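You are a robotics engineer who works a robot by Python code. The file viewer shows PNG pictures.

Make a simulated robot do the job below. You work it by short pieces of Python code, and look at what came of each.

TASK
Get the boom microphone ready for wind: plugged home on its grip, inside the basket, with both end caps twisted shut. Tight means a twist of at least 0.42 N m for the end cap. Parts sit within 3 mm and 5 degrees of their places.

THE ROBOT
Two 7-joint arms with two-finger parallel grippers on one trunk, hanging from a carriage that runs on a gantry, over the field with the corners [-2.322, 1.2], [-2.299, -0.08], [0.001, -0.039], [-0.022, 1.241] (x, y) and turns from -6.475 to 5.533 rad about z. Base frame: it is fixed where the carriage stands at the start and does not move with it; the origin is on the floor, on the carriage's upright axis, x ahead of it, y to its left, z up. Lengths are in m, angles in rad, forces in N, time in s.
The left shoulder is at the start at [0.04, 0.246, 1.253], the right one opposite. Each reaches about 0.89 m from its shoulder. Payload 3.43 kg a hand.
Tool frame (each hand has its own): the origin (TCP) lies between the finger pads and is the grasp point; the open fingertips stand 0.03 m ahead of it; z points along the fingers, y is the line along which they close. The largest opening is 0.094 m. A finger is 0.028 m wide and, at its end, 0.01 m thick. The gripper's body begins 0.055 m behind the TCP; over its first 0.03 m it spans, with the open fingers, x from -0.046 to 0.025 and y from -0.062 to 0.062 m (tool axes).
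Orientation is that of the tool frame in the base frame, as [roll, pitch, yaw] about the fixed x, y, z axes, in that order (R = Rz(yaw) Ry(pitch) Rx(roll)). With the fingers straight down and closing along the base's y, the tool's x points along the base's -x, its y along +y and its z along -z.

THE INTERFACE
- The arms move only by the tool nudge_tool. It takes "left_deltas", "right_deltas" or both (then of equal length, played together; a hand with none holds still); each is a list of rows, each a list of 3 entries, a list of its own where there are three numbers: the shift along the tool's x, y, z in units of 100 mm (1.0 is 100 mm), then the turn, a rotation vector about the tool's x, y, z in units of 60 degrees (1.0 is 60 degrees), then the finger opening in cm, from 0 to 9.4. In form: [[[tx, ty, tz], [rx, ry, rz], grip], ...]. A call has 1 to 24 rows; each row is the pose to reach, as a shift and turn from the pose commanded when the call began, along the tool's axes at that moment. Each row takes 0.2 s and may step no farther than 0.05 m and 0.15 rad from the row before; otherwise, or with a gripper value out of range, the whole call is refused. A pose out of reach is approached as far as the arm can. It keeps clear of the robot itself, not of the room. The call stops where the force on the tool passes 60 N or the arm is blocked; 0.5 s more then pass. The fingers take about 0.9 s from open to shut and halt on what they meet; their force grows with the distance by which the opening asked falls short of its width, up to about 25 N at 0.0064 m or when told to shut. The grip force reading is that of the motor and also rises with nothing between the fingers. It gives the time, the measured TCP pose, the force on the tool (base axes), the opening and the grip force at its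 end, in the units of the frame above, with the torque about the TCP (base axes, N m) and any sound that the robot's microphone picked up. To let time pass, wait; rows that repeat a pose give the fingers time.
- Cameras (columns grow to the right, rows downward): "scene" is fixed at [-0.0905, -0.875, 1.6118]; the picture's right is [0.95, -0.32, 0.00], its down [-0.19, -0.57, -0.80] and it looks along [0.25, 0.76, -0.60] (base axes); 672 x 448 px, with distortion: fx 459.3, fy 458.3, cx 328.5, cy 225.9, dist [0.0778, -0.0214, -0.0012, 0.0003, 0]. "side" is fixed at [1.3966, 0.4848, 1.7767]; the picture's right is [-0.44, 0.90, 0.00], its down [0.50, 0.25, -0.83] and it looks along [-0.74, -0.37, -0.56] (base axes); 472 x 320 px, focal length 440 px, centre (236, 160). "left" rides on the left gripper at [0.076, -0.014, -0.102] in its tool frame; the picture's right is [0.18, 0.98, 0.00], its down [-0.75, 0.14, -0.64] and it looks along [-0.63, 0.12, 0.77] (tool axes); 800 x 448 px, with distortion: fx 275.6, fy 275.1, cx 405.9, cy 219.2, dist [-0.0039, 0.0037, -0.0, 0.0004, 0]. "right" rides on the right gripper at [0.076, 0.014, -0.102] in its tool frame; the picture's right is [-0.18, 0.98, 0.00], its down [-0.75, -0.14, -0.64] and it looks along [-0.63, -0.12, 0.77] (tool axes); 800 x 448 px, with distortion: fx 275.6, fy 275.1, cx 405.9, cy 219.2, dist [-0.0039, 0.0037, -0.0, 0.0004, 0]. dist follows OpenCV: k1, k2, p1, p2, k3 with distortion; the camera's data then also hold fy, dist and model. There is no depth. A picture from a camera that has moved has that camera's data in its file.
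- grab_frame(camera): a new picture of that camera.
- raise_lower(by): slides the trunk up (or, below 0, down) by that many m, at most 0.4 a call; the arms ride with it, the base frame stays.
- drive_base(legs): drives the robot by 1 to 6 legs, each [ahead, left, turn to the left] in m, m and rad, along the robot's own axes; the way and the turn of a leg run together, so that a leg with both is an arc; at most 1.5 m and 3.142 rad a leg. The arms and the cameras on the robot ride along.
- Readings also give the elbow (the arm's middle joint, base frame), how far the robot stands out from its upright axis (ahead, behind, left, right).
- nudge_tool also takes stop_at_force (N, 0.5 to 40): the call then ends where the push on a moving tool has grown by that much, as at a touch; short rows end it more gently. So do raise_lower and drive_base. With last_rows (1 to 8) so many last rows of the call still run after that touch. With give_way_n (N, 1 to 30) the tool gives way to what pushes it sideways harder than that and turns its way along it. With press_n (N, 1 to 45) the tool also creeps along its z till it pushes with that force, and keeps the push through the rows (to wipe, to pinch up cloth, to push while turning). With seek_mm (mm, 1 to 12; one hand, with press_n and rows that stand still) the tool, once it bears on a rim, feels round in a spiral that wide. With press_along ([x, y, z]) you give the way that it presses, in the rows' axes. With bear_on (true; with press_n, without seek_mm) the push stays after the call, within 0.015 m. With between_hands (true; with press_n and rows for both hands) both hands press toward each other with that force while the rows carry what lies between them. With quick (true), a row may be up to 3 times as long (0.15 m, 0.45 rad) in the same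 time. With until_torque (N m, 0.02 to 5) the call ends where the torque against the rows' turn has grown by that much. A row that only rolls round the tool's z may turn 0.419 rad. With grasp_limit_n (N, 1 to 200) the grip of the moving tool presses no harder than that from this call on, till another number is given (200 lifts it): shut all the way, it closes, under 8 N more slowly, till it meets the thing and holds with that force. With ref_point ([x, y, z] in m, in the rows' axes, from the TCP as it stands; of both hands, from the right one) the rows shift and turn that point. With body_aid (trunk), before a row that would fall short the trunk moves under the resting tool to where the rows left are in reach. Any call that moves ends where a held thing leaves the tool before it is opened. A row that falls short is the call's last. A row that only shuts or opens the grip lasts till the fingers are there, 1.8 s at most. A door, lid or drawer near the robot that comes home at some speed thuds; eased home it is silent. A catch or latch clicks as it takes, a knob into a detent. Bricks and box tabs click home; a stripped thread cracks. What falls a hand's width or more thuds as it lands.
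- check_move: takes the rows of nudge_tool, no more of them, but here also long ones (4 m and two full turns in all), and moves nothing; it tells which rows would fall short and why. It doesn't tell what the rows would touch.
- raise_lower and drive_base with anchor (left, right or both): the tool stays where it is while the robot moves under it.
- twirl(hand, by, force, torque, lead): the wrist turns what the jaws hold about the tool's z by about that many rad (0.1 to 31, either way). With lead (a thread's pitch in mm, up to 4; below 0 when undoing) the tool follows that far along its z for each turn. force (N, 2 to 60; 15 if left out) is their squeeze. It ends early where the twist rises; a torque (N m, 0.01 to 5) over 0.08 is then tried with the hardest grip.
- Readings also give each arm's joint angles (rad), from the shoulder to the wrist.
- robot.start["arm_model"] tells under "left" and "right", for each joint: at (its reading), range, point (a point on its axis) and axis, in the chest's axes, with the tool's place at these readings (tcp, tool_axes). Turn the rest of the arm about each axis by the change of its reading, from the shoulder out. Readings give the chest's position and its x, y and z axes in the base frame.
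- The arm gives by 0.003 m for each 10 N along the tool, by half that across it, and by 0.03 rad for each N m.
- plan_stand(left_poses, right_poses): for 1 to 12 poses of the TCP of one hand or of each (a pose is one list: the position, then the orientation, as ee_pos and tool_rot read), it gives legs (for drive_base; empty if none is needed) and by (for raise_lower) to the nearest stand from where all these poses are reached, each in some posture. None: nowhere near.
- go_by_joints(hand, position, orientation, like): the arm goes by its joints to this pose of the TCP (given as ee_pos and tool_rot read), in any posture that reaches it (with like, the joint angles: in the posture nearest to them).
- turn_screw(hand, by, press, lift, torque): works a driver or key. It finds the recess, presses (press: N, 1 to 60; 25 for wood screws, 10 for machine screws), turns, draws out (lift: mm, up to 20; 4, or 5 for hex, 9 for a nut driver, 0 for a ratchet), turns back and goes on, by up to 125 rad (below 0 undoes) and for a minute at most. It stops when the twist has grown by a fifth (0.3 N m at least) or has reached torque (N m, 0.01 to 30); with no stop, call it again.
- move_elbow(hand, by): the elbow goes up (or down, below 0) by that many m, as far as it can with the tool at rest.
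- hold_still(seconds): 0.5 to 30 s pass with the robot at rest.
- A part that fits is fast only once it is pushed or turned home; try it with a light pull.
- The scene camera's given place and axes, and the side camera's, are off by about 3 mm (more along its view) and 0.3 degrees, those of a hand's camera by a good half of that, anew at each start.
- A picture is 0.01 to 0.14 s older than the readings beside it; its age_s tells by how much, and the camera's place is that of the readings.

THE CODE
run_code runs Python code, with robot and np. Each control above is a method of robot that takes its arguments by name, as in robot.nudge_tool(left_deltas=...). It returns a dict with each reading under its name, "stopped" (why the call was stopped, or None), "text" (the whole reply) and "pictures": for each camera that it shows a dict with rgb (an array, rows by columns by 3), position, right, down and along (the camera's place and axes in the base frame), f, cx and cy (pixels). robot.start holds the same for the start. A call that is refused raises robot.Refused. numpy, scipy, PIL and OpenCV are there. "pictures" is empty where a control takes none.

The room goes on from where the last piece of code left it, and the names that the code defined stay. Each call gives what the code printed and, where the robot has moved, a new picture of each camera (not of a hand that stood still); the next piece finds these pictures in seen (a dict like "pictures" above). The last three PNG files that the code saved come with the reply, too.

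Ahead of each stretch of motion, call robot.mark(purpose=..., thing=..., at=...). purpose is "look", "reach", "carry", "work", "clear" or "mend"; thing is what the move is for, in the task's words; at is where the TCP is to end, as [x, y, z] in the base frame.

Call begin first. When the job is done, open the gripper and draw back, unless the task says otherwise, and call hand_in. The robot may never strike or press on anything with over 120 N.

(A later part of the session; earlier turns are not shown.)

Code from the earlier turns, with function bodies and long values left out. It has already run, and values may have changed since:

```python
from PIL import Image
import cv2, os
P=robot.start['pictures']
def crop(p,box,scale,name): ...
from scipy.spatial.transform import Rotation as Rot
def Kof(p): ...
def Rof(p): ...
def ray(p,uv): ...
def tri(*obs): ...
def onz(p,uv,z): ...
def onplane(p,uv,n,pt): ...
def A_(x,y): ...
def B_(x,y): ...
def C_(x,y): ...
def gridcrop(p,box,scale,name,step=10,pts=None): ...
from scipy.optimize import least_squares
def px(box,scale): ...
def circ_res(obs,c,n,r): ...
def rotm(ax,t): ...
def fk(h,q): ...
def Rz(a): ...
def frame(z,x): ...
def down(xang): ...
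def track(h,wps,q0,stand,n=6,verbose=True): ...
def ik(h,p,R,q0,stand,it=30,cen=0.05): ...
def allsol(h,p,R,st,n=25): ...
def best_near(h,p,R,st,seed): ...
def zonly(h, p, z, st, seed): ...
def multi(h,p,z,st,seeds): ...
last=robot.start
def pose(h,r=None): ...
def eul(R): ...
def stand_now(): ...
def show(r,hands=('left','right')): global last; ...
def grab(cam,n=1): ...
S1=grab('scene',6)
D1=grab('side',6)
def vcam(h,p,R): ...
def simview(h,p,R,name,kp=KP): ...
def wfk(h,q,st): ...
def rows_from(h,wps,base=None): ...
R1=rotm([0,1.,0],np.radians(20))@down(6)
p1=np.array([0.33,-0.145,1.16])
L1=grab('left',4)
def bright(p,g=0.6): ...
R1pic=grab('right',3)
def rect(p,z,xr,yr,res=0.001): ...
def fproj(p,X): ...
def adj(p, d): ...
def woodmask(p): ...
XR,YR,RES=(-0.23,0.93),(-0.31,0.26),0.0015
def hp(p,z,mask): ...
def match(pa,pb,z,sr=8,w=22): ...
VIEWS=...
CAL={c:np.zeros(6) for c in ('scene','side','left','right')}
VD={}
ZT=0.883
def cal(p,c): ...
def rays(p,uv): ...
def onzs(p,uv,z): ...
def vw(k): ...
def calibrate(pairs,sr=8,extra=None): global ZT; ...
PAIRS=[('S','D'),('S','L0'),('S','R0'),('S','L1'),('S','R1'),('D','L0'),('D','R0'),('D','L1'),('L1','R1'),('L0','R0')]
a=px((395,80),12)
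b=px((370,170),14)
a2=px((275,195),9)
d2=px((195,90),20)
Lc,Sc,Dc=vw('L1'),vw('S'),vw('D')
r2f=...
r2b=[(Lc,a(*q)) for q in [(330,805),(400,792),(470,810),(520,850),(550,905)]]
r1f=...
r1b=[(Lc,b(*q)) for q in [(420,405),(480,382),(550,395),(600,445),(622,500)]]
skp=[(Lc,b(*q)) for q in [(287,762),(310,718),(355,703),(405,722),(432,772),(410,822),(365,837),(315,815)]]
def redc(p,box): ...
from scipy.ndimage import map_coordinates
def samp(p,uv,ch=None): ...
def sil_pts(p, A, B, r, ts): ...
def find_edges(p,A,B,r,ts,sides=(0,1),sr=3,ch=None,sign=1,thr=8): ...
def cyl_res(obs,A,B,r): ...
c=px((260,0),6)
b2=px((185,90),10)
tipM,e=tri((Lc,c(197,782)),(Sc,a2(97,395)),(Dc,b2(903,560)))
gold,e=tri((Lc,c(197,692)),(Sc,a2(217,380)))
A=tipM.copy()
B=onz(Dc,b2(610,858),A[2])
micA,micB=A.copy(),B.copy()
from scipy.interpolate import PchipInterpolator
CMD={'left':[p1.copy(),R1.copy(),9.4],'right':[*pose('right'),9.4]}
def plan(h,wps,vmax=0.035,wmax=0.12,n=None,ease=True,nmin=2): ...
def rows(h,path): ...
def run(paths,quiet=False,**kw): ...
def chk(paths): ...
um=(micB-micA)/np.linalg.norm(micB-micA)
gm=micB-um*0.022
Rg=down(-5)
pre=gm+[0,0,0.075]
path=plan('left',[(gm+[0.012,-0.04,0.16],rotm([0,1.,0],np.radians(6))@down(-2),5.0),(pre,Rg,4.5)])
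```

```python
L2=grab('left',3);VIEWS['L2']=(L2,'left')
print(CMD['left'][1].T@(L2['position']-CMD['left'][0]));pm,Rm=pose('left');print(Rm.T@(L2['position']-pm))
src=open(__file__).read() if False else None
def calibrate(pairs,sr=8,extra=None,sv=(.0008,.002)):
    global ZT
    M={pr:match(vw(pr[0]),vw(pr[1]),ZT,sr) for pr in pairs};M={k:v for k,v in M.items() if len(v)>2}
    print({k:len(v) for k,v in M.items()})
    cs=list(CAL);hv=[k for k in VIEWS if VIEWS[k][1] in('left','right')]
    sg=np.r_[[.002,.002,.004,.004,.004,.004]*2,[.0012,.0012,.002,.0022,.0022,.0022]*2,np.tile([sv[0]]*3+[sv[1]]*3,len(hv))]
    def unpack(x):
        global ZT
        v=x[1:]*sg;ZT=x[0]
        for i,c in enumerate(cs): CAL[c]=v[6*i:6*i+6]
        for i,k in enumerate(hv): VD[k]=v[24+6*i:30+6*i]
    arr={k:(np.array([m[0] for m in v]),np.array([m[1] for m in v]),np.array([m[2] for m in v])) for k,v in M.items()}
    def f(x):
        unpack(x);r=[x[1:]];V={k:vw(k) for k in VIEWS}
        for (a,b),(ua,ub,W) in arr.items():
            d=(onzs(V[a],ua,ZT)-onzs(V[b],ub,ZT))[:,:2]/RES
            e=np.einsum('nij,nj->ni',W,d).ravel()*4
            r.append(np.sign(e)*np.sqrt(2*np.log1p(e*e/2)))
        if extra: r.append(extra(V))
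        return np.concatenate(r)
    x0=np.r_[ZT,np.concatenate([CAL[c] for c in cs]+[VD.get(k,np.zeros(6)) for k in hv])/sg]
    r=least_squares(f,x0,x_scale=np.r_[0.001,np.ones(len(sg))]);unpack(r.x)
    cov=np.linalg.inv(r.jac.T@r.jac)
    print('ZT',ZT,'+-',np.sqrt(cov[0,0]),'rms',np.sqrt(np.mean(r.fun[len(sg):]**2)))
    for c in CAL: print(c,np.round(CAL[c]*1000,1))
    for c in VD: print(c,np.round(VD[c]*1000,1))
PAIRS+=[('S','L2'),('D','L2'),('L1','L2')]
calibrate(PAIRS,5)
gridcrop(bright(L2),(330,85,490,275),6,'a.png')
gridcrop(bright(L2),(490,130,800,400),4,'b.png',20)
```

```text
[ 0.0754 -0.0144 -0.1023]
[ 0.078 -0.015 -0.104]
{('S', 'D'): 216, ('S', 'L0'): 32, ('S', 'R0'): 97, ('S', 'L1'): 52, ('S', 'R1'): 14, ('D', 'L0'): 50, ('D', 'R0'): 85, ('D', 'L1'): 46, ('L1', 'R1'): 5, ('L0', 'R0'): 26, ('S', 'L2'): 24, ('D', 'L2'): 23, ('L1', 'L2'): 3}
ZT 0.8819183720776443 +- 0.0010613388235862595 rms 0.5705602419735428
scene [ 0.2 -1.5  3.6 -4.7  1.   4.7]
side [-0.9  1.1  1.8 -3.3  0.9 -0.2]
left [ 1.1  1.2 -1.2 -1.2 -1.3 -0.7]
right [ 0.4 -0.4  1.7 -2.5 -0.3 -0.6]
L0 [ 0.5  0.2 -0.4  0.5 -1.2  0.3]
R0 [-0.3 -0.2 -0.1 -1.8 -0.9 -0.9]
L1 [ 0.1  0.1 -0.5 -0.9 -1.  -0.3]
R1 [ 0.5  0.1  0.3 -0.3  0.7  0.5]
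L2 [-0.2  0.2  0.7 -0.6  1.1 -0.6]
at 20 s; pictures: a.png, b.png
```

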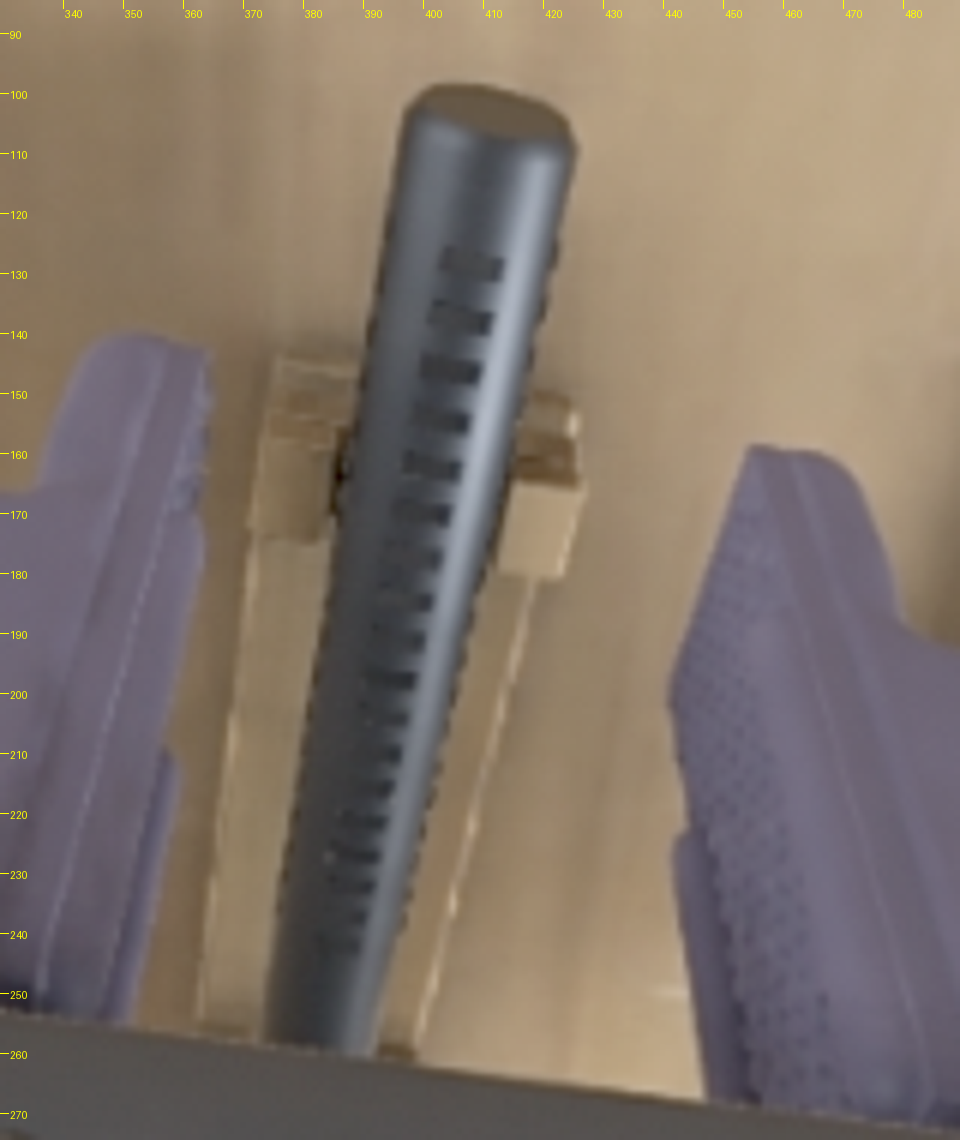

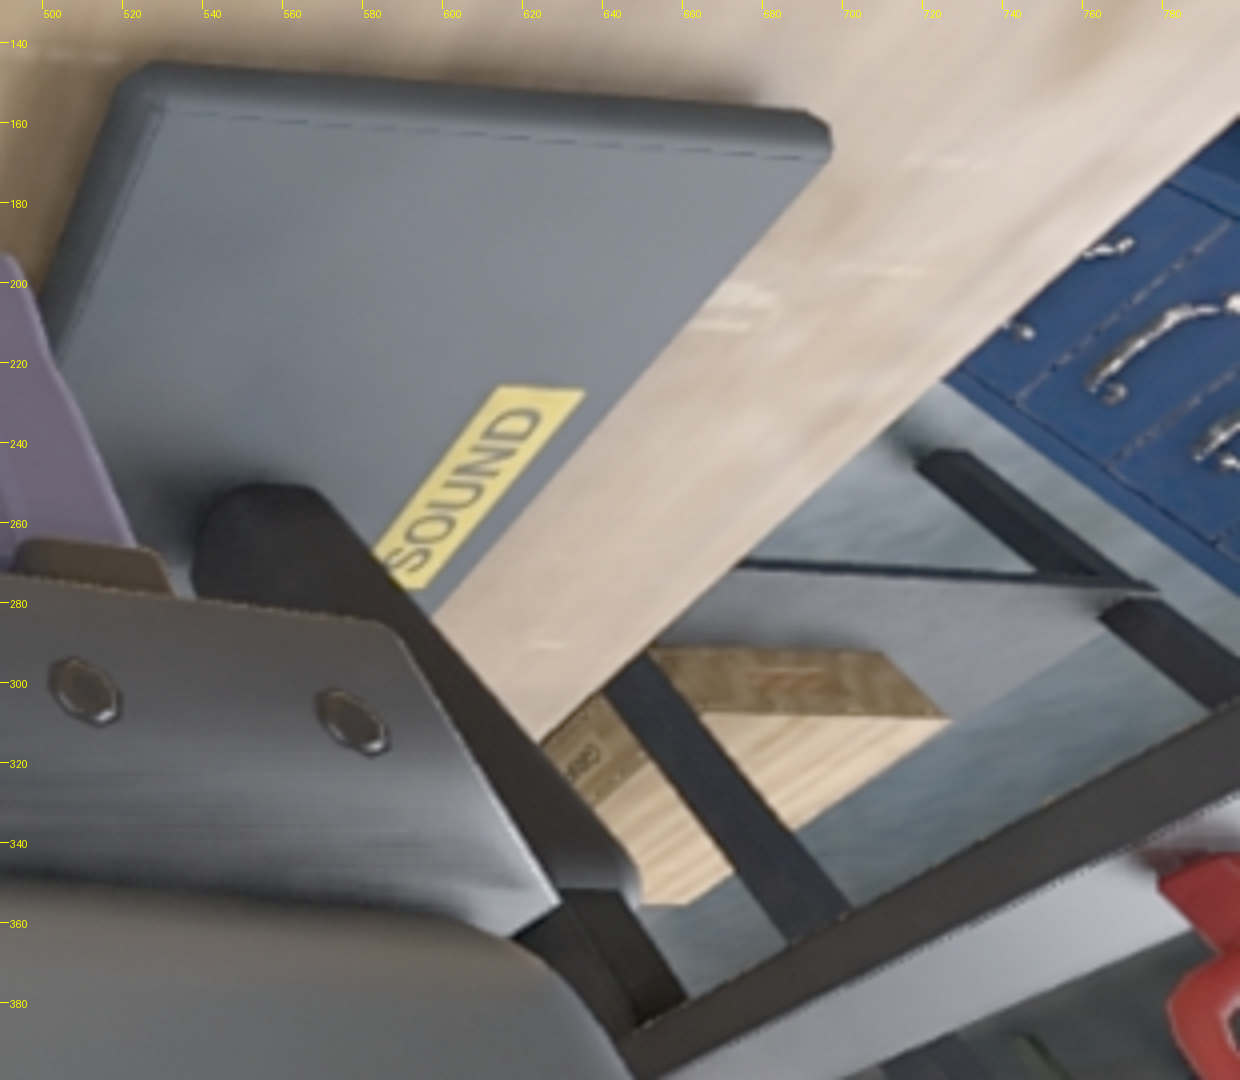

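```python
s40,c40=np.sin(np.radians(40)),np.cos(np.radians(40))
def nomcam(h):
    a=np.radians(10.62)*(1 if h=='left' else -1)
    al=np.array([-s40*np.cos(a),s40*np.sin(a),c40]);rt=np.array([np.sin(a),np.cos(a),0]);return np.array([0.076,-0.0142*np.sign(a),-0.102]),np.array([rt,np.cross(al,rt),al])
NOM={h:nomcam(h) for h in('left','right')};print(NOM)
def tpose(h,pic=None):
    pic=pic or robot.grab_frame(camera=h)['pictures'][h]
    R=Rot.from_matrix(Rof(pic).T@NOM[h][1]).as_matrix();return np.array(pic['position'])-R@NOM[h][0],R
for h,pic,rd in (('left',P['left'],robot.start),('right',P['right'],robot.start),('left',L2,last),('right',R1pic,last)):
    p,R=tpose(h,pic);print(p,np.array(eul(R)),rd[h+'_ee_pos'],rd[h+'_tool_rot'])
calibrate(PAIRS,4,sv=(.0001,.0003))
Lc,Sc,Dc,L2c=vw('L1'),vw('S'),vw('D'),vw('L2')
A,B=micA.copy(),micB.copy()
for it in range(2):
    obs=find_edges(Lc,A,B,0.0095,np.r_[np.linspace(.08,.2,6),np.linspace(.3,.7,10)],sr=3)+find_edges(Dc,A,B,0.0095,np.linspace(.15,.95,10),sr=2)+find_edges(Sc,A,B,0.0095,np.linspace(.075,.22,6),sr=2)+find_edges(L2c,A,B,0.0095,np.linspace(.25,.98,24),sr=4)
    f=lambda x:cyl_res(obs,np.array([A[0],x[0],x[2]]),np.array([B[0],x[1],x[2]]),x[3])
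    r=least_squares(f,[A[1],B[1],A[2],0.0095],x_scale=.001,loss='soft_l1',f_scale=.3);
    A[1],B[1],A[2],B[2]=r.x[0],r.x[1],r.x[2],r.x[2]
print(r.x,np.round(r.fun,1))
e=px((330,85),6)
print('front',onz(L2c,e(490,115),A[2]),'block',onz(L2c,e(583,485),0.903),onz(L2c,e(577,400),0.885),onz(L2c,e(277,357),0.883),onz(L2c,e(265,435),0.903))
print('post',tri((L2c,e(563,578)),(Lc,c(325,160))),tri((L2c,e(583,485)),(Lc,c(330,78))))
p,R=tpose('left',L2)
# fingertip inner corners in tool frame
for uv,sgn in ((e(210,350),-1),(e(748,447),1)):
    X=onplane(L2c,uv,R[:,2],p+R[:,2]*0.03);print('tip corner',R.T@(X-p))
```

```text
{'left': (array([ 0.076 , -0.0142, -0.102 ]), array([[ 0.1843,  0.9829,  0.    ],
       [-0.7529,  0.1412, -0.6428],
       [-0.6318,  0.1185,  0.766 ]])), 'right': (array([ 0.076 ,  0.0142, -0.102 ]), array([[-0.1843,  0.9829,  0.    ],
       [-0.7529, -0.1412, -0.6428],
       [-0.6318, -0.1185,  0.766 ]]))}
[0.5404 0.3793 1.2784] [-3.141  -0.0008 -3.141 ] [0.54, 0.38, 1.2786] [-3.141, 0.003, 3.141]
[ 0.3691 -0.3864  1.2363] [ 3.1405 -0.0001  3.1407] [0.3689, -0.3878, 1.2357] [-3.141, 0.0, 3.14]
[ 0.2881 -0.0148  0.9794] [ 3.1411  0.0007 -0.0908] [0.2859, -0.0157, 0.9776] [3.14, 0.003, -0.088]
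[-0.3908 -0.1203  1.4023] [ 3.1406 -0.0002  1.5864] [-0.3901, -0.1206, 1.4013] [-3.14, -0.001, 1.586]
{('S', 'D'): 211, ('S', 'L0'): 32, ('S', 'R0'): 97, ('S', 'L1'): 52, ('S', 'R1'): 13, ('D', 'L0'): 50, ('D', 'R0'): 86, ('D', 'L1'): 45, ('L1', 'R1'): 5, ('L0', 'R0'): 27, ('S', 'L2'): 25, ('D', 'L2'): 21, ('L1', 'L2'): 3}
ZT 0.8815526774764182 +- 0.0006481812451679622 rms 0.5811248372950865
scene [-2.  -1.9  1.9 -5.2  2.4  5.7]
side [-3.6  1.1  0.2 -3.4  2.8  0.5]
left [ 1.7  1.6 -0.7 -1.2 -3.9 -0.1]
right [-0.4 -1.1  1.1 -3.6 -1.6  0.4]
L0 [ 0.1 -0.  -0.1  0.3 -0.2  0.3]
R0 [-0.1  0.   0.1 -0.3 -0.5 -0.3]
L1 [-0.1  0.1 -0.1 -0.5 -0.6 -0.2]
R1 [ 0.1 -0.  -0.1  0.3  0.5  0.3]
L2 [ 0.  -0.1  0.2  0.3  0.7 -0.1]
[ 0.0023 -0.0179  0.9048  0.0095] [-0.4 -0.3 -0.4 -0.1  0.  -0.1 -0.5 -0.1 -0.4 -0.2 -0.3 -0.2 -0.7 -0.7 -0.9 -0.3 -0.3 -0.4 -0.3 -0.   0.3 -0.2  0.3 -0.   0.3 -0.   0.3 -0.2  0.2  0.1  0.2
 -0.8 -0.3 -0.6  0.6 -0.6 -0.3 -0.5 -0.2 -0.8 -0.1 -0.5  0.  -0.8  0.  -0.6  0.  -1.1  0.1 -1.1  0.  -0.1 -0.2 -0.4 -0.1 -0.1 -0.3  0.1 -0.  -0.3 -0.1 -0.1
 -0.2 -1.2 -1.2 -0.5 -0.8 -0.5 -0.4 -0.5  0.6  0.2  0.4  0.1  0.2  0.1  0.1  0.   0.5  0.1  0.4  0.2  0.3  0.2  0.4  0.1 -0.  -0.1  1.9 -0.   1.4  2.1 -0.
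  0.6  0.2  0.2  0.3  0.4  0.1 -0.3 -0.  -0.2 -0.1]
front [ 0.3095 -0.0173  0.9048] block [ 0.2666 -0.0332  0.903 ] [ 0.269  -0.0331  0.885 ] [0.2704 0.0058 0.883 ] [0.2697 0.0055 0.903 ]
post (array([ 0.2524, -0.0327,  0.902 ]), [0.0001, 0.0001]) (array([ 0.2658, -0.0335,  0.9011]), [0.0002, 0.0002])
tip corner [ 0.0116 -0.0225  0.03  ]
tip corner [0.0112 0.0254 0.03  ]
at 20 s; pictures: none, as the robot has not moved
```

```python
def mont(items,name,sc=12,hw=18):
    from PIL import ImageDraw
    tiles=[]
    for p,(u,v) in items:
        u=int(round(u));v=int(round(v))
        im=Image.fromarray(bright(p,.5)['rgb']).crop((u-hw,v-hw,u+hw,v+hw)).resize((2*hw*sc,2*hw*sc),Image.BICUBIC);d=ImageDraw.Draw(im);d.text((4,4),f'{u-hw},{v-hw}',fill=(255,255,0));tiles.append(np.array(im))
    while len(tiles)%4: tiles.append(np.zeros_like(tiles[0]))
    Image.fromarray(np.vstack([np.hstack(tiles[i:i+4]) for i in range(0,len(tiles),4)])).save(name)
mont([(L2,q) for q in [(246,272),(330,282),(511,303),(578,311)]]+[(P['right'],q) for q in [(225,320),(294,313),(486,292),(576,283)]]+[(L1,(312,138)),(L1,(502,170)),(P['right'],(305,172)),(P['right'],(505,138))],'a.png',10)
```

```text
at 20 s; pictures: a.png
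```

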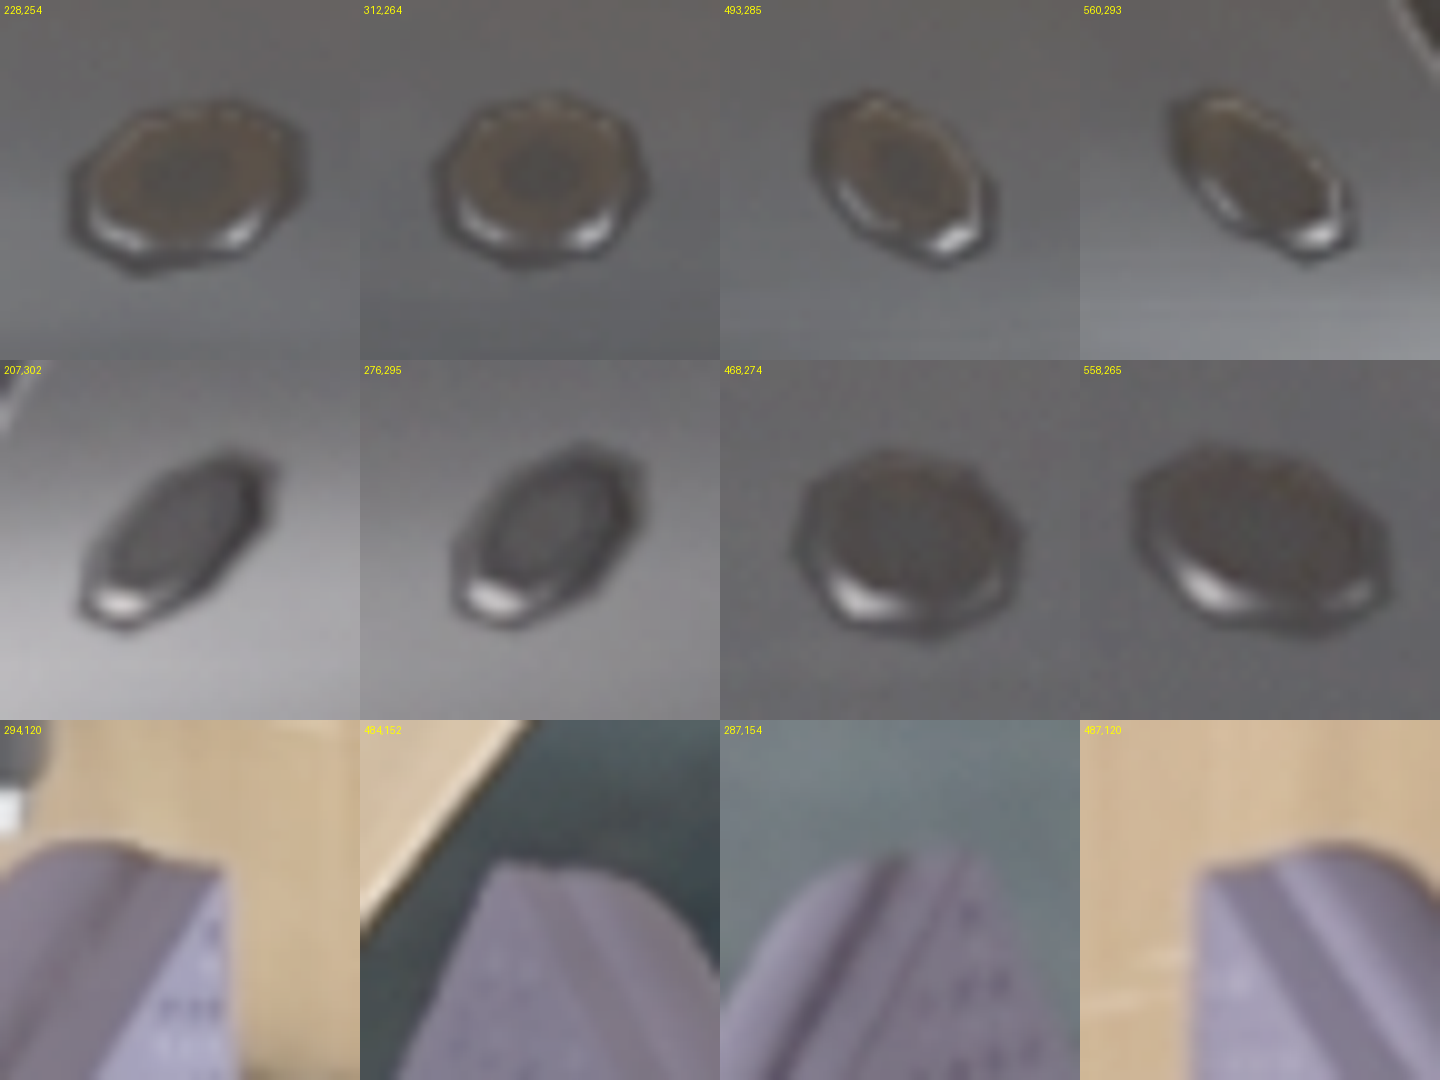

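```python
FE={'left':[((246.2,272.0),(577.7,310.2)),((329.5,281.6),(510.8,302.5)),((316.2,134.3),(497.2,165.3))],
    'right':[((224.3,319.3),(575.5,282.5)),((294.4,312.0),(486.2,292.0)),((312.0,166.3),(498.2,134.3))]}
def toolcam(h):
    c=dict(P[h]);c['position']=NOM[h][0];c['right'],c['down'],c['along']=NOM[h][1];return adj(c,CAL[h])
def extra(V=None,pr=False):
    out=[];T={h:toolcam(h) for h in FE}
    for k in range(3):
        rs=[]
        for h in FE:
            for s in (0,1):
                o,v=ray(T[h],FE[h][k][s]);m=np.array([1,-1 if s==0 else 1,1]);rs.append((o*m,np.eye(3)-np.outer(v*m,v*m)))
        X=np.linalg.solve(sum(M for o,M in rs),sum(M@o for o,M in rs))
        for o,M in rs: out+=list(M@(X-o)/np.linalg.norm(X-o)*275/0.35)
        if k==2: out+=[(X[1]-0.0469)/0.0003,(X[2]-0.03)/0.0012]
        if pr: print(k,X)
    return np.array(out)
calibrate(PAIRS,4,extra=extra,sv=(.0005,.0012));print(np.round(extra(pr=True),1))
Lc,Sc,Dc,L2c=vw('L1'),vw('S'),vw('D'),vw('L2')
for it in range(2):
    obs=find_edges(Lc,A,B,0.0095,np.r_[np.linspace(.08,.2,6),np.linspace(.3,.7,10)],sr=3)+find_edges(Dc,A,B,0.0095,np.linspace(.15,.95,10),sr=2)+find_edges(Sc,A,B,0.0095,np.linspace(.075,.22,6),sr=2)+find_edges(L2c,A,B,0.0095,np.linspace(.25,.98,24),sr=4)
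    f=lambda x:cyl_res(obs,np.array([A[0],x[0],x[2]]),np.array([B[0],x[1],x[2]]),x[3])
    r=least_squares(f,[A[1],B[1],A[2],0.0095],x_scale=.001,loss='soft_l1',f_scale=.3);
    A[1],B[1],A[2],B[2]=r.x[0],r.x[1],r.x[2],r.x[2]
print(r.x,np.abs(r.fun).mean())
print('front',onz(L2c,e(490,115),A[2]),'block',onz(L2c,e(583,485),0.903),onz(L2c,e(277,357),0.883))
print('tip -y',tri((Lc,a(760,160)),(Sc,a2(1153,262))),'tip +y',tri((Lc,a(547,97)),(Sc,a2(1128,226))))
print('cham -y',tri((Lc,a(738,333)),(Sc,a2(1122,283))),'cham +y',tri((Lc,a(435,243)),(Sc,a2(1080,226))))
print('sock hole',tri((Lc,b(360,770)),(Dc,d2(655,268))))
print('sock top front -y',tri((Lc,b(450,900)),(Sc,a2(425,290)),(Dc,d2(610,210))))
print('sock top front +y',tri((Lc,b(238,850)),(Sc,a2(400,238))))
for zz in (1.054,1.056,1.058): print(onz(Lc,a(448,826),zz),onz(Lc,b(517,441),zz),onz(Lc,b(360,770),zz))
```

```text
{('S', 'D'): 213, ('S', 'L0'): 32, ('S', 'R0'): 97, ('S', 'L1'): 52, ('S', 'R1'): 14, ('D', 'L0'): 50, ('D', 'R0'): 85, ('D', 'L1'): 46, ('L1', 'R1'): 5, ('L0', 'R0'): 26, ('S', 'L2'): 25, ('D', 'L2'): 23, ('L1', 'L2'): 3}
ZT 0.8809853699595462 +- 0.0008021297563525814 rms 0.5684966056142464
scene [ 0.2 -1.   4.1 -4.9  1.   4.7]
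side [-1.2  1.9  2.3 -3.4  1.1 -0.3]
left [ 0.6  0.4 -0.7 -1.5 -2.  -1. ]
right [-0.3 -0.9  2.8 -2.7  0.2 -0.7]
L0 [ 0.8  0.2 -0.4  0.2 -0.2  0.6]
R0 [ 0.3 -0.2 -0.2 -1.  -1.1 -0.5]
L1 [ 0.7  0.1 -0.4 -0.7 -0.6 -0. ]
R1 [ 0.5  0.  -0.   0.3  1.2  1. ]
L2 [ 0.5  0.2  0.8 -0.2  1.2 -0.7]
0 [ 0.0247  0.0385 -0.0656]
1 [ 0.0247  0.0211 -0.0656]
2 [0.0139 0.0472 0.0277]
[-0.2  0.2 -0.5  0.3 -0.1  0.6 -0.4  0.1 -0.7  0.2 -0.2  0.5 -0.2  0.2 -0.3  0.2 -0.2  0.4 -0.2  0.2 -0.5  0.2 -0.2  0.4  0.5  0.   0.2 -0.4  0.6 -0.5 -0.2
 -0.6  0.2  0.2 -0.1  0.1  0.9 -1.9]
[ 0.002  -0.0175  0.904   0.0095] 0.3785543602121274
front [ 0.3098 -0.0169  0.904 ] block [ 0.2673 -0.0329  0.903 ] [0.2709 0.006  0.883 ]
tip -y (array([ 0.3086, -0.1809,  1.0264]), [0.0005, 0.0005]) tip +y (array([ 0.3089, -0.1659,  1.0268]), [0.0, 0.0])
cham -y (array([ 0.2972, -0.1856,  1.027 ]), [0.0007, 0.0007]) cham +y (array([ 0.2972, -0.1628,  1.0278]), [0.0006, 0.0006])
sock hole (array([ 0.1296, -0.1762,  1.0576]), [0.0008, 0.0008])
sock top front -y (array([ 0.1269, -0.1864,  1.0667]), [0.0003, 0.0003, 0.0002])
sock top front +y (array([ 0.1275, -0.1663,  1.0667]), [0.0002, 0.0002])
[ 0.27   -0.1747  1.054 ] [ 0.1832 -0.176   1.054 ] [ 0.1248 -0.1771  1.054 ]
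[ 0.2719 -0.1741  1.056 ] [ 0.1861 -0.1754  1.056 ] [ 0.1284 -0.1765  1.056 ]
[ 0.2738 -0.1735  1.058 ] [ 0.1889 -0.1748  1.058 ] [ 0.1319 -0.1758  1.058 ]
at 20 s; pictures: none, as the robot has not moved
```

```python
gm=np.array([0.2886,-0.0157,0.918]);Rg=down(-5.0)
robot.mark(purpose='reach',thing='microphone',at=gm.tolist())
path=plan('left',[(gm,Rg,3.4)],vmax=0.02)
run({'left':path+[(gm,Rg,0.0)]});
```

```text
t 22.2 stopped None
left pos [0.2881, -0.0155, 0.9173] rot [-3.141, -0.001, -0.088] F [-0.5, -0.1, 0.9] T [0.0, -0.01, 0.01] gap 0.0183 25.4 q [1.332, 1.042, -2.187, 2.119, -0.88, -0.501, 0.826]
  > left joints allow a turn about the tool's z of: [3.84, -2.269]
chest [-0.0081, 0.254, 1.4132] [-0.0081, 0.2532, -1.557]
left meas-cmd mm [-0.5  0.2 -0.7] mrad [ 0.5 -1.  -0.7]
at 22 s; pictures: scene, left, side
```

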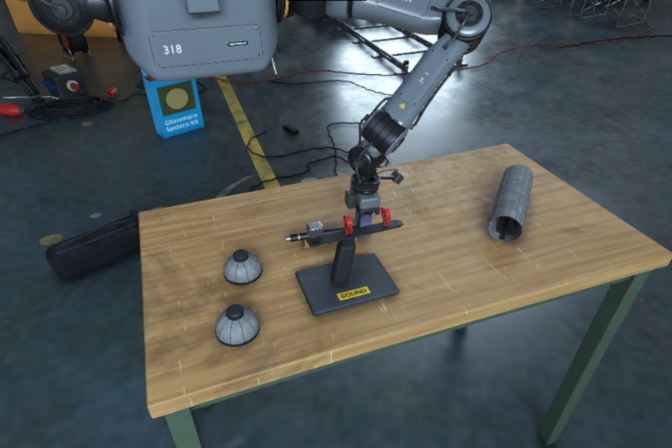

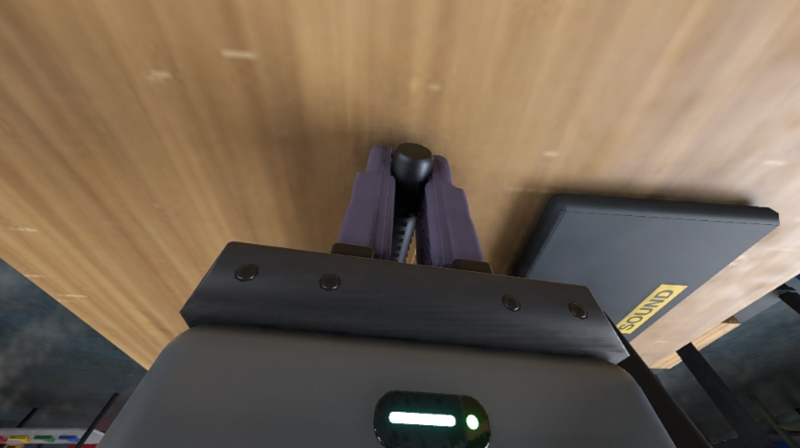

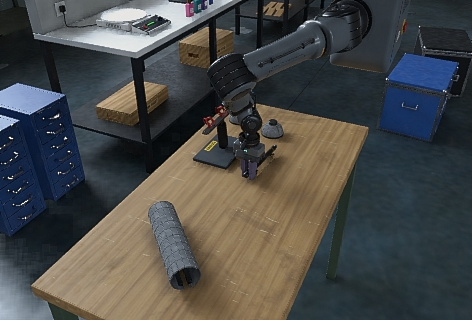

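```python
L3=grab('left',2);S3=grab('scene',2);D3=grab('side',2)
PSI=0.0165;U=np.array([np.cos(PSI),np.sin(PSI),0]);V=np.array([-np.sin(PSI),np.cos(PSI),0]);Z=np.array([0,0,1.])
O=np.array([0.2719,-0.1741,1.056])
Rr=down(np.degrees(PSI))
pre=O+U*(0.015+0.1994)+Z*0.014
path=plan('left',[(gm+[0.004,0,0.04],Rg,0),((0.42,-0.055,1.05),down(-2),0),((0.490,-0.125,1.074),down(0.3),0),(pre,Rr,0)],vmax=0.028)
print(len(path));chk({'left':path})
robot.mark(purpose='carry',thing='microphone',at=pre.tolist())
run({'left':path});
```

```text
14
every row is in reach
t 26.1 stopped None
left pos [0.4859, -0.1717, 1.0697] rot [3.141, -0.002, 0.02] F [-0.3, -0.2, -2.1] T [0.0, -0.16, -0.03] gap 0.0182 25.0 q [1.639, 1.267, -1.929, 1.653, -1.279, -0.003, 0.384]
  > left joints allow a turn about the tool's z of: [3.491, -2.618]
chest [-0.0104, 0.2534, 1.4218] [-0.0081, 0.2532, -1.557]
left meas-cmd mm [-0.4 -1.1 -0.3] mrad [-0.6 -2.   3.5]
at 26 s; pictures: scene, left, side
```

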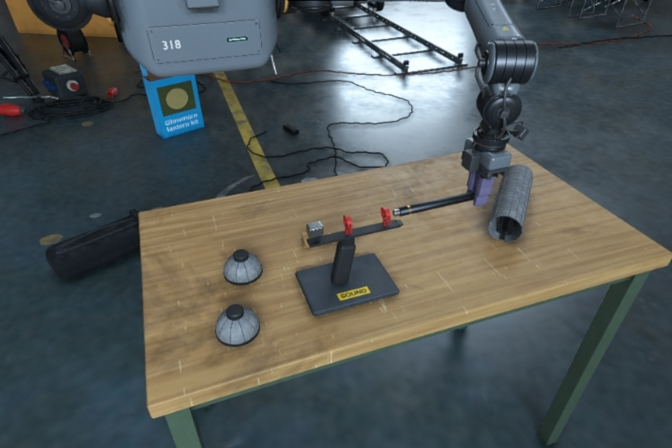

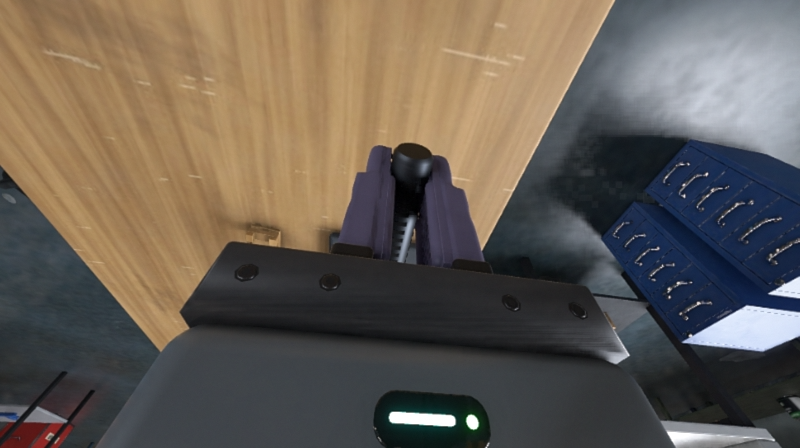

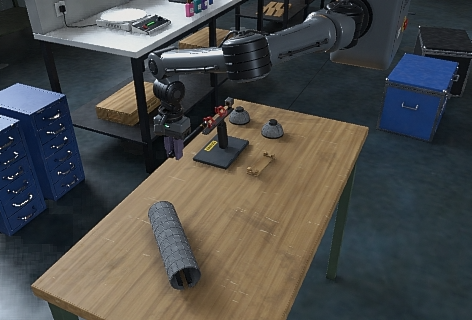

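```python
S4=grab('scene',4);D4=grab('side',4);L4=grab('left',2)
Sc,Dc=cal(S4,'scene'),cal(D4,'side')
print(tpose('left',L4)[0],eul(tpose('left',L4)[1]),CMD['left'][0])
A=O+U*0.015;B=O+U*0.236
def sil_overlay(p,A,B,r): return fproj(p,sil_pts(p,A,B,r,np.linspace(0,1,12)).reshape(-1,3))
gridcrop(Sc,(370,180,500,235),10,'a.png',pts=np.vstack([sil_overlay(Sc,A,B,.0095),fproj(Sc,[O,A,O-U*.086])]))
gridcrop(bright(Dc,.7),(160,95,240,165),14,'b.png',pts=np.vstack([sil_overlay(Dc,A,B,.0095),fproj(Dc,[O,A,O-U*.086,O-U*.1435])]))
obs=find_edges(Sc,A,B,0.0095,np.linspace(.2,.8,14),sr=2)+find_edges(Dc,A,B,0.0095,np.linspace(.15,.7,12),sr=2)
print(len(obs),np.round(cyl_res(obs,A,B,.0095),1))
f=lambda x:cyl_res(obs,A+V*x[0]+Z*x[1],B+V*x[2]+Z*x[3],x[4])
r=least_squares(f,[0,0,0,0,.0095],x_scale=.001,loss='soft_l1',f_scale=.3);print(r.x*1000)
Image.fromarray(np.hstack([bright(q,.5)['rgb'][130:270,370:450] for q in (L3,L4)])).resize((1120,980),Image.BICUBIC).save('c.png')
```

```text
[ 0.4876 -0.1719  1.0698] [3.141250857386228, -0.0011171503444495912, 0.017783993208128956] [ 0.4863 -0.1706  1.07  ]
51 [ 0.1 -0.7  0.3 -0.9  0.3 -1.   0.2 -1.1  0.1 -1.2  0.1 -1.2  0.2 -1.2  0.2 -1.2  0.  -1.2  0.  -1.2  0.1 -1.   0.  -0.9  0.  -0.6 -0.1  0.8 -1.3 -0.5 -1.3
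 -0.4 -1.3 -0.4 -1.3 -0.3 -1.3 -0.4 -1.3 -0.4 -1.3 -0.4 -1.1 -0.4 -1.1 -0.4 -1.2 -0.3 -1.3 -0.3 -0.2]
[ 0.1847 -2.3047  0.0512 -1.0926  8.1584]
at 26 s; pictures: a.png, b.png, c.png
```

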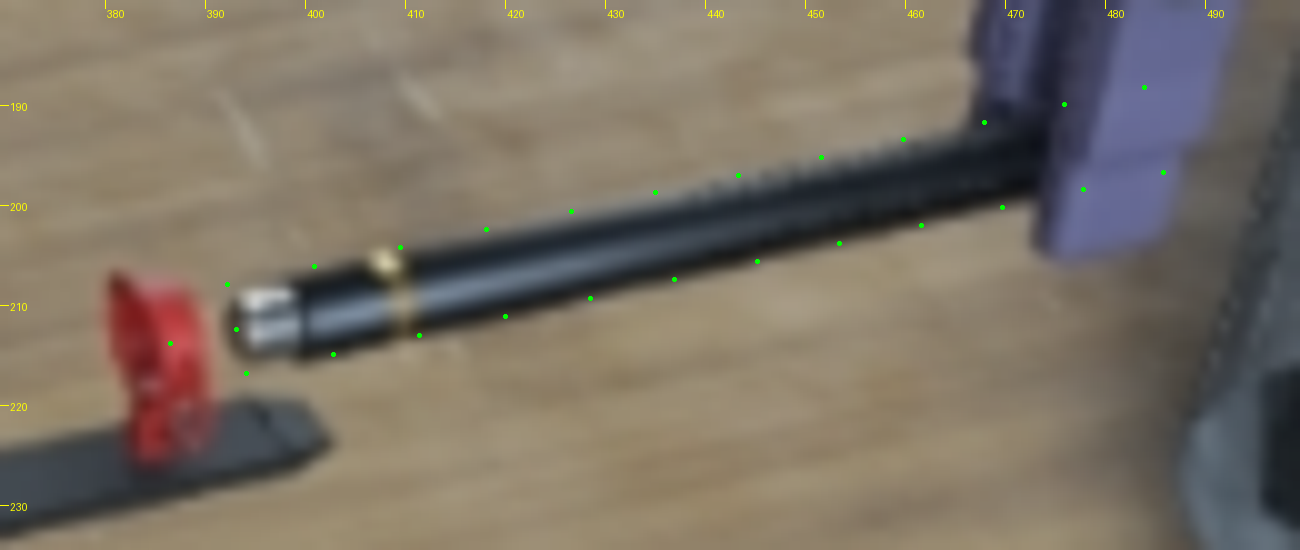

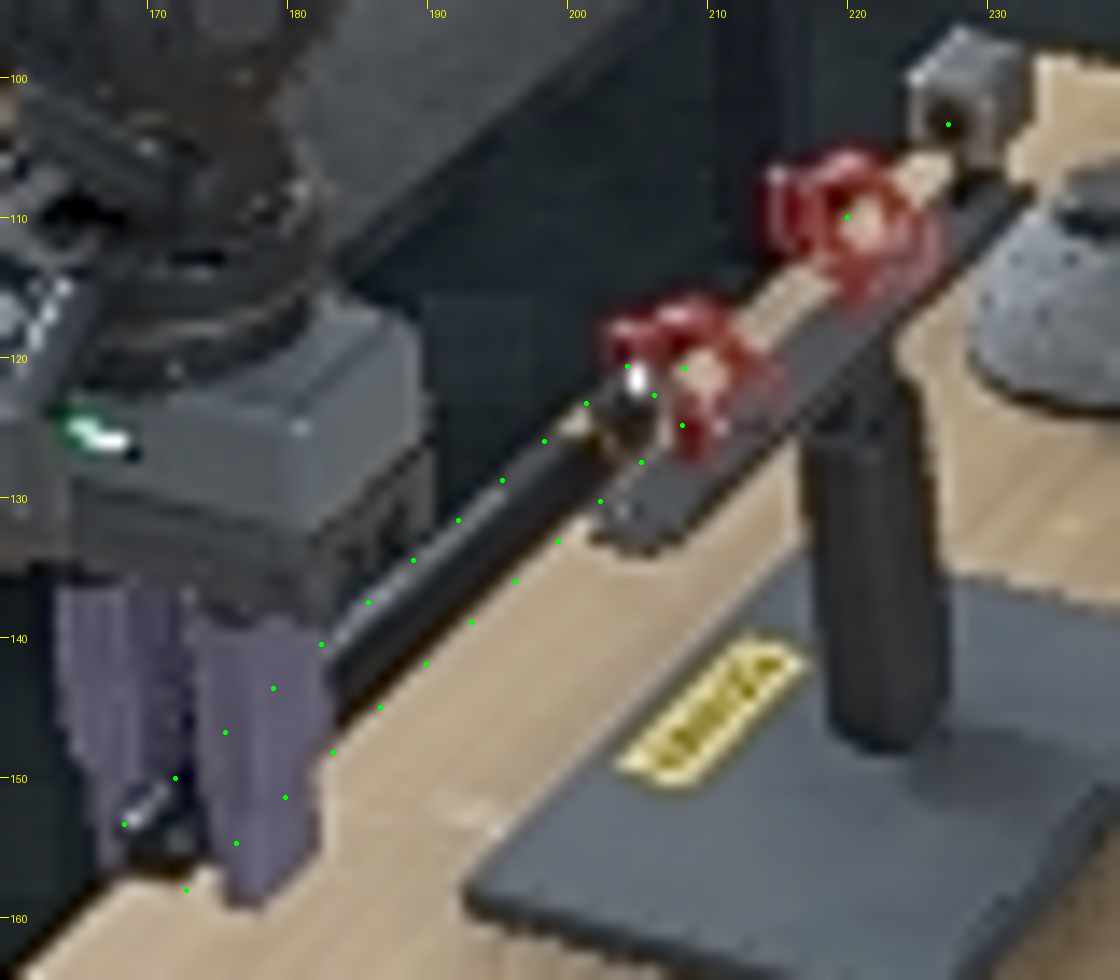

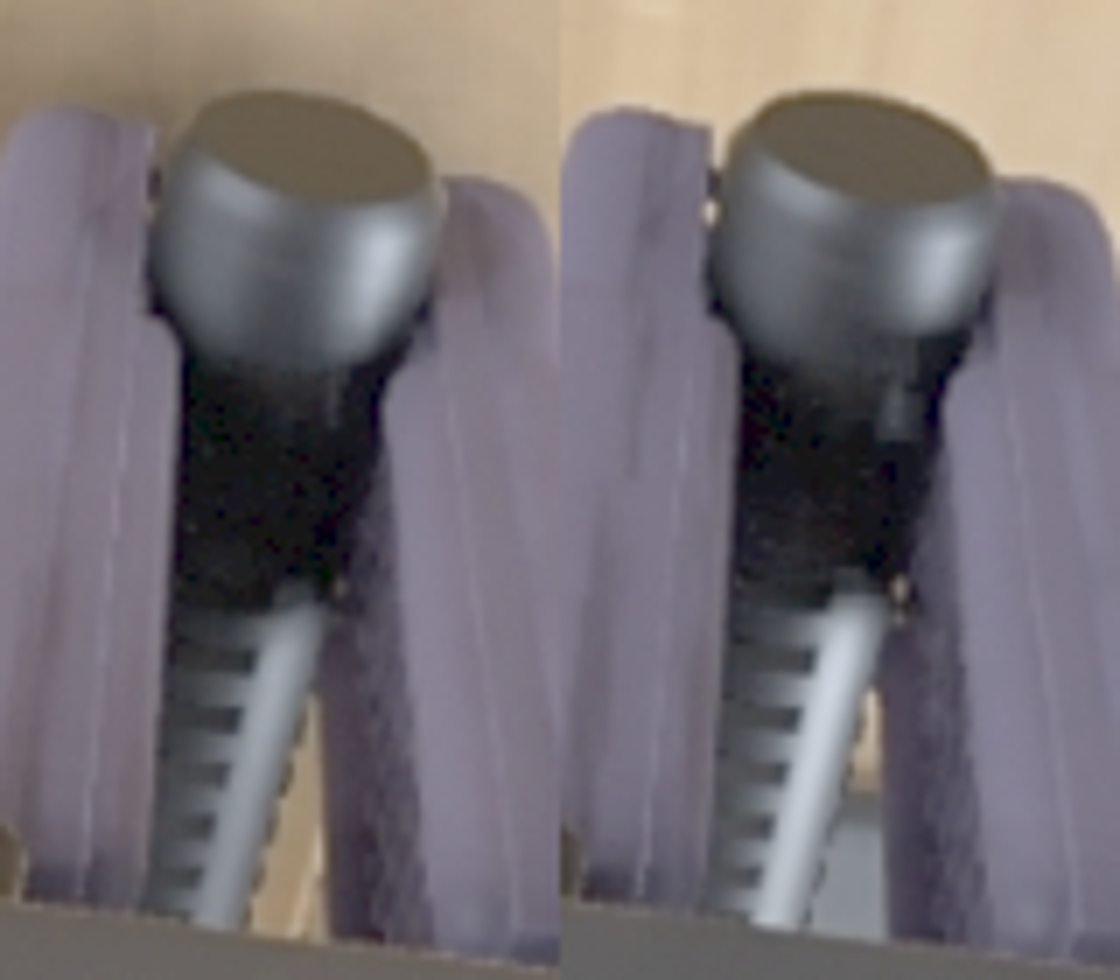

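```python
p0=pre+V*0.0007+Z*0.0002
robot.mark(purpose='carry',thing='microphone',at=(p0-U*0.152).tolist())
path=[(p0-U*d,Rr,0) for d in np.linspace(0.008,0.152,19)]
run({'left':path},stop_at_force=5);
```

```text
t 32.5 stopped None
left pos [0.3339, -0.1731, 1.0703] rot [3.141, 0.0, 0.02] F [-0.2, -0.7, -1.1] T [0.0, -0.07, 0.04] gap 0.0182 24.7 q [1.576, 1.052, -1.861, 1.894, -1.299, -0.087, 0.833]
  > left joints allow a turn about the tool's z of: [3.84, -2.094]
chest [-0.0092, 0.2532, 1.4228] [-0.0081, 0.2532, -1.557]
left meas-cmd mm [-0.4 -0.7  0.1] mrad [-0.6 -0.   3.5]
at 33 s; pictures: scene, left, side
```

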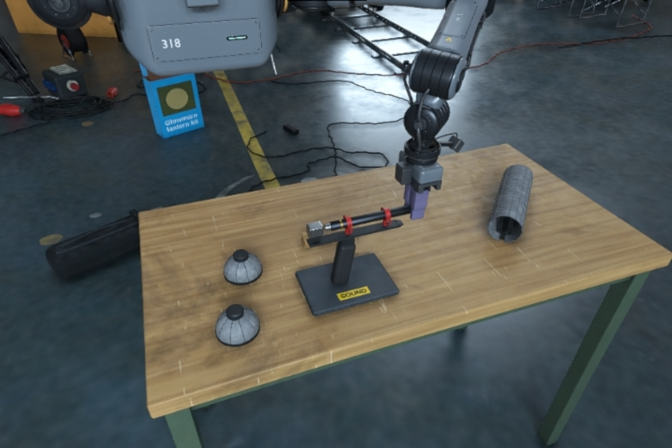

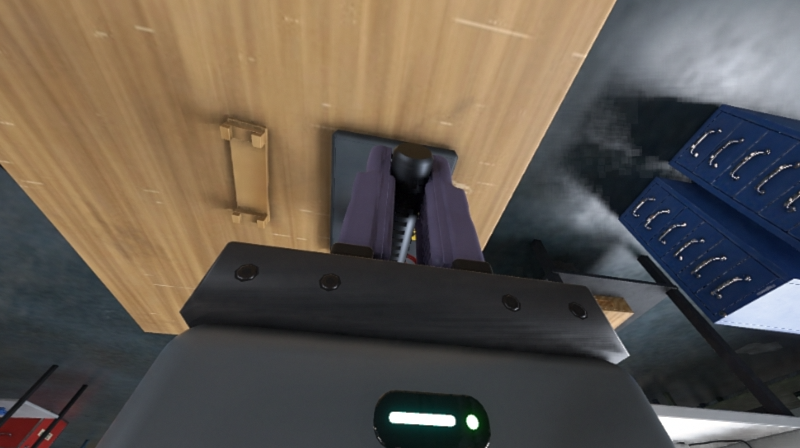

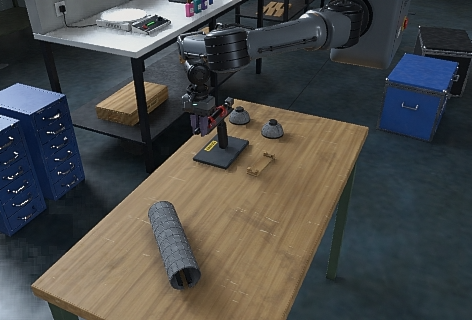

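```python
S5=grab('scene',3)
p0=CMD['left'][0].copy()
robot.mark(purpose='work',thing='microphone',at=(p0-U*0.02).tolist())
path=[(p0-U*d,Rr,0) for d in np.arange(0.004,0.0301,0.002)]
run({'left':path},stop_at_force=8);
S6=grab('scene',3)
Image.fromarray(np.vstack([bright(q,.7)['rgb'][195:255,295:435] for q in (S5,S6)])).resize((1260,1080),Image.BICUBIC).save('a.png')
def standshift(p,ref=S1):
    out=[]
    for box in [(334,284,374,304),(292,264,312,284),(384,280,404,302),(304,218,322,236)]:
        a_=ref['rgb'][box[1]:box[3],box[0]:box[2]].mean(2).astype(np.float32);b_=p['rgb'][box[1]-6:box[3]+6,box[0]-6:box[2]+6].mean(2).astype(np.float32)
        a_=cv2.resize(a_,None,fx=8,fy=8,interpolation=cv2.INTER_CUBIC);b_=cv2.resize(b_,None,fx=8,fy=8,interpolation=cv2.INTER_CUBIC)
        r=cv2.matchTemplate(b_,a_,cv2.TM_CCOEFF_NORMED);i,j=np.unravel_index(r.argmax(),r.shape);out.append((j/8-6,i/8-6,round(float(r.max()),2)))
    return np.array(out).tolist()
print(standshift(S6))
```

```text
t 35.3 stopped stopped in row 11 (left hand): the force on the tool changed by as much as was asked; the commanded pose now lies on the row's line, as far along as the tool got
left pos [0.3165, -0.1729, 1.0702] rot [3.141, 0.0, 0.02] F [2.7, -1.2, -0.8] T [0.03, -0.07, 0.03] gap 0.0182 25.0 q [1.566, 1.018, -1.848, 1.906, -1.306, -0.094, 0.881]
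  > left joints allow a turn about the tool's z of: [4.014, -2.094]
  > heard: snap
  > stopped in row 11 (left hand): the force on the tool changed by as much as was asked; the commanded pose now lies on the row's line, as far along as the tool got
chest [-0.009, 0.2532, 1.4228] [-0.0081, 0.2532, -1.557]
left meas-cmd mm [12.2 -0.   0. ] mrad [-0.6 -0.   3.5]
[[0.0, 0.0, 1.0], [0.0, 0.0, 0.99], [0.0, 0.0, 1.0], [0.0, 0.0, 0.9]]
at 35 s; pictures: scene, left, side, a.png
```

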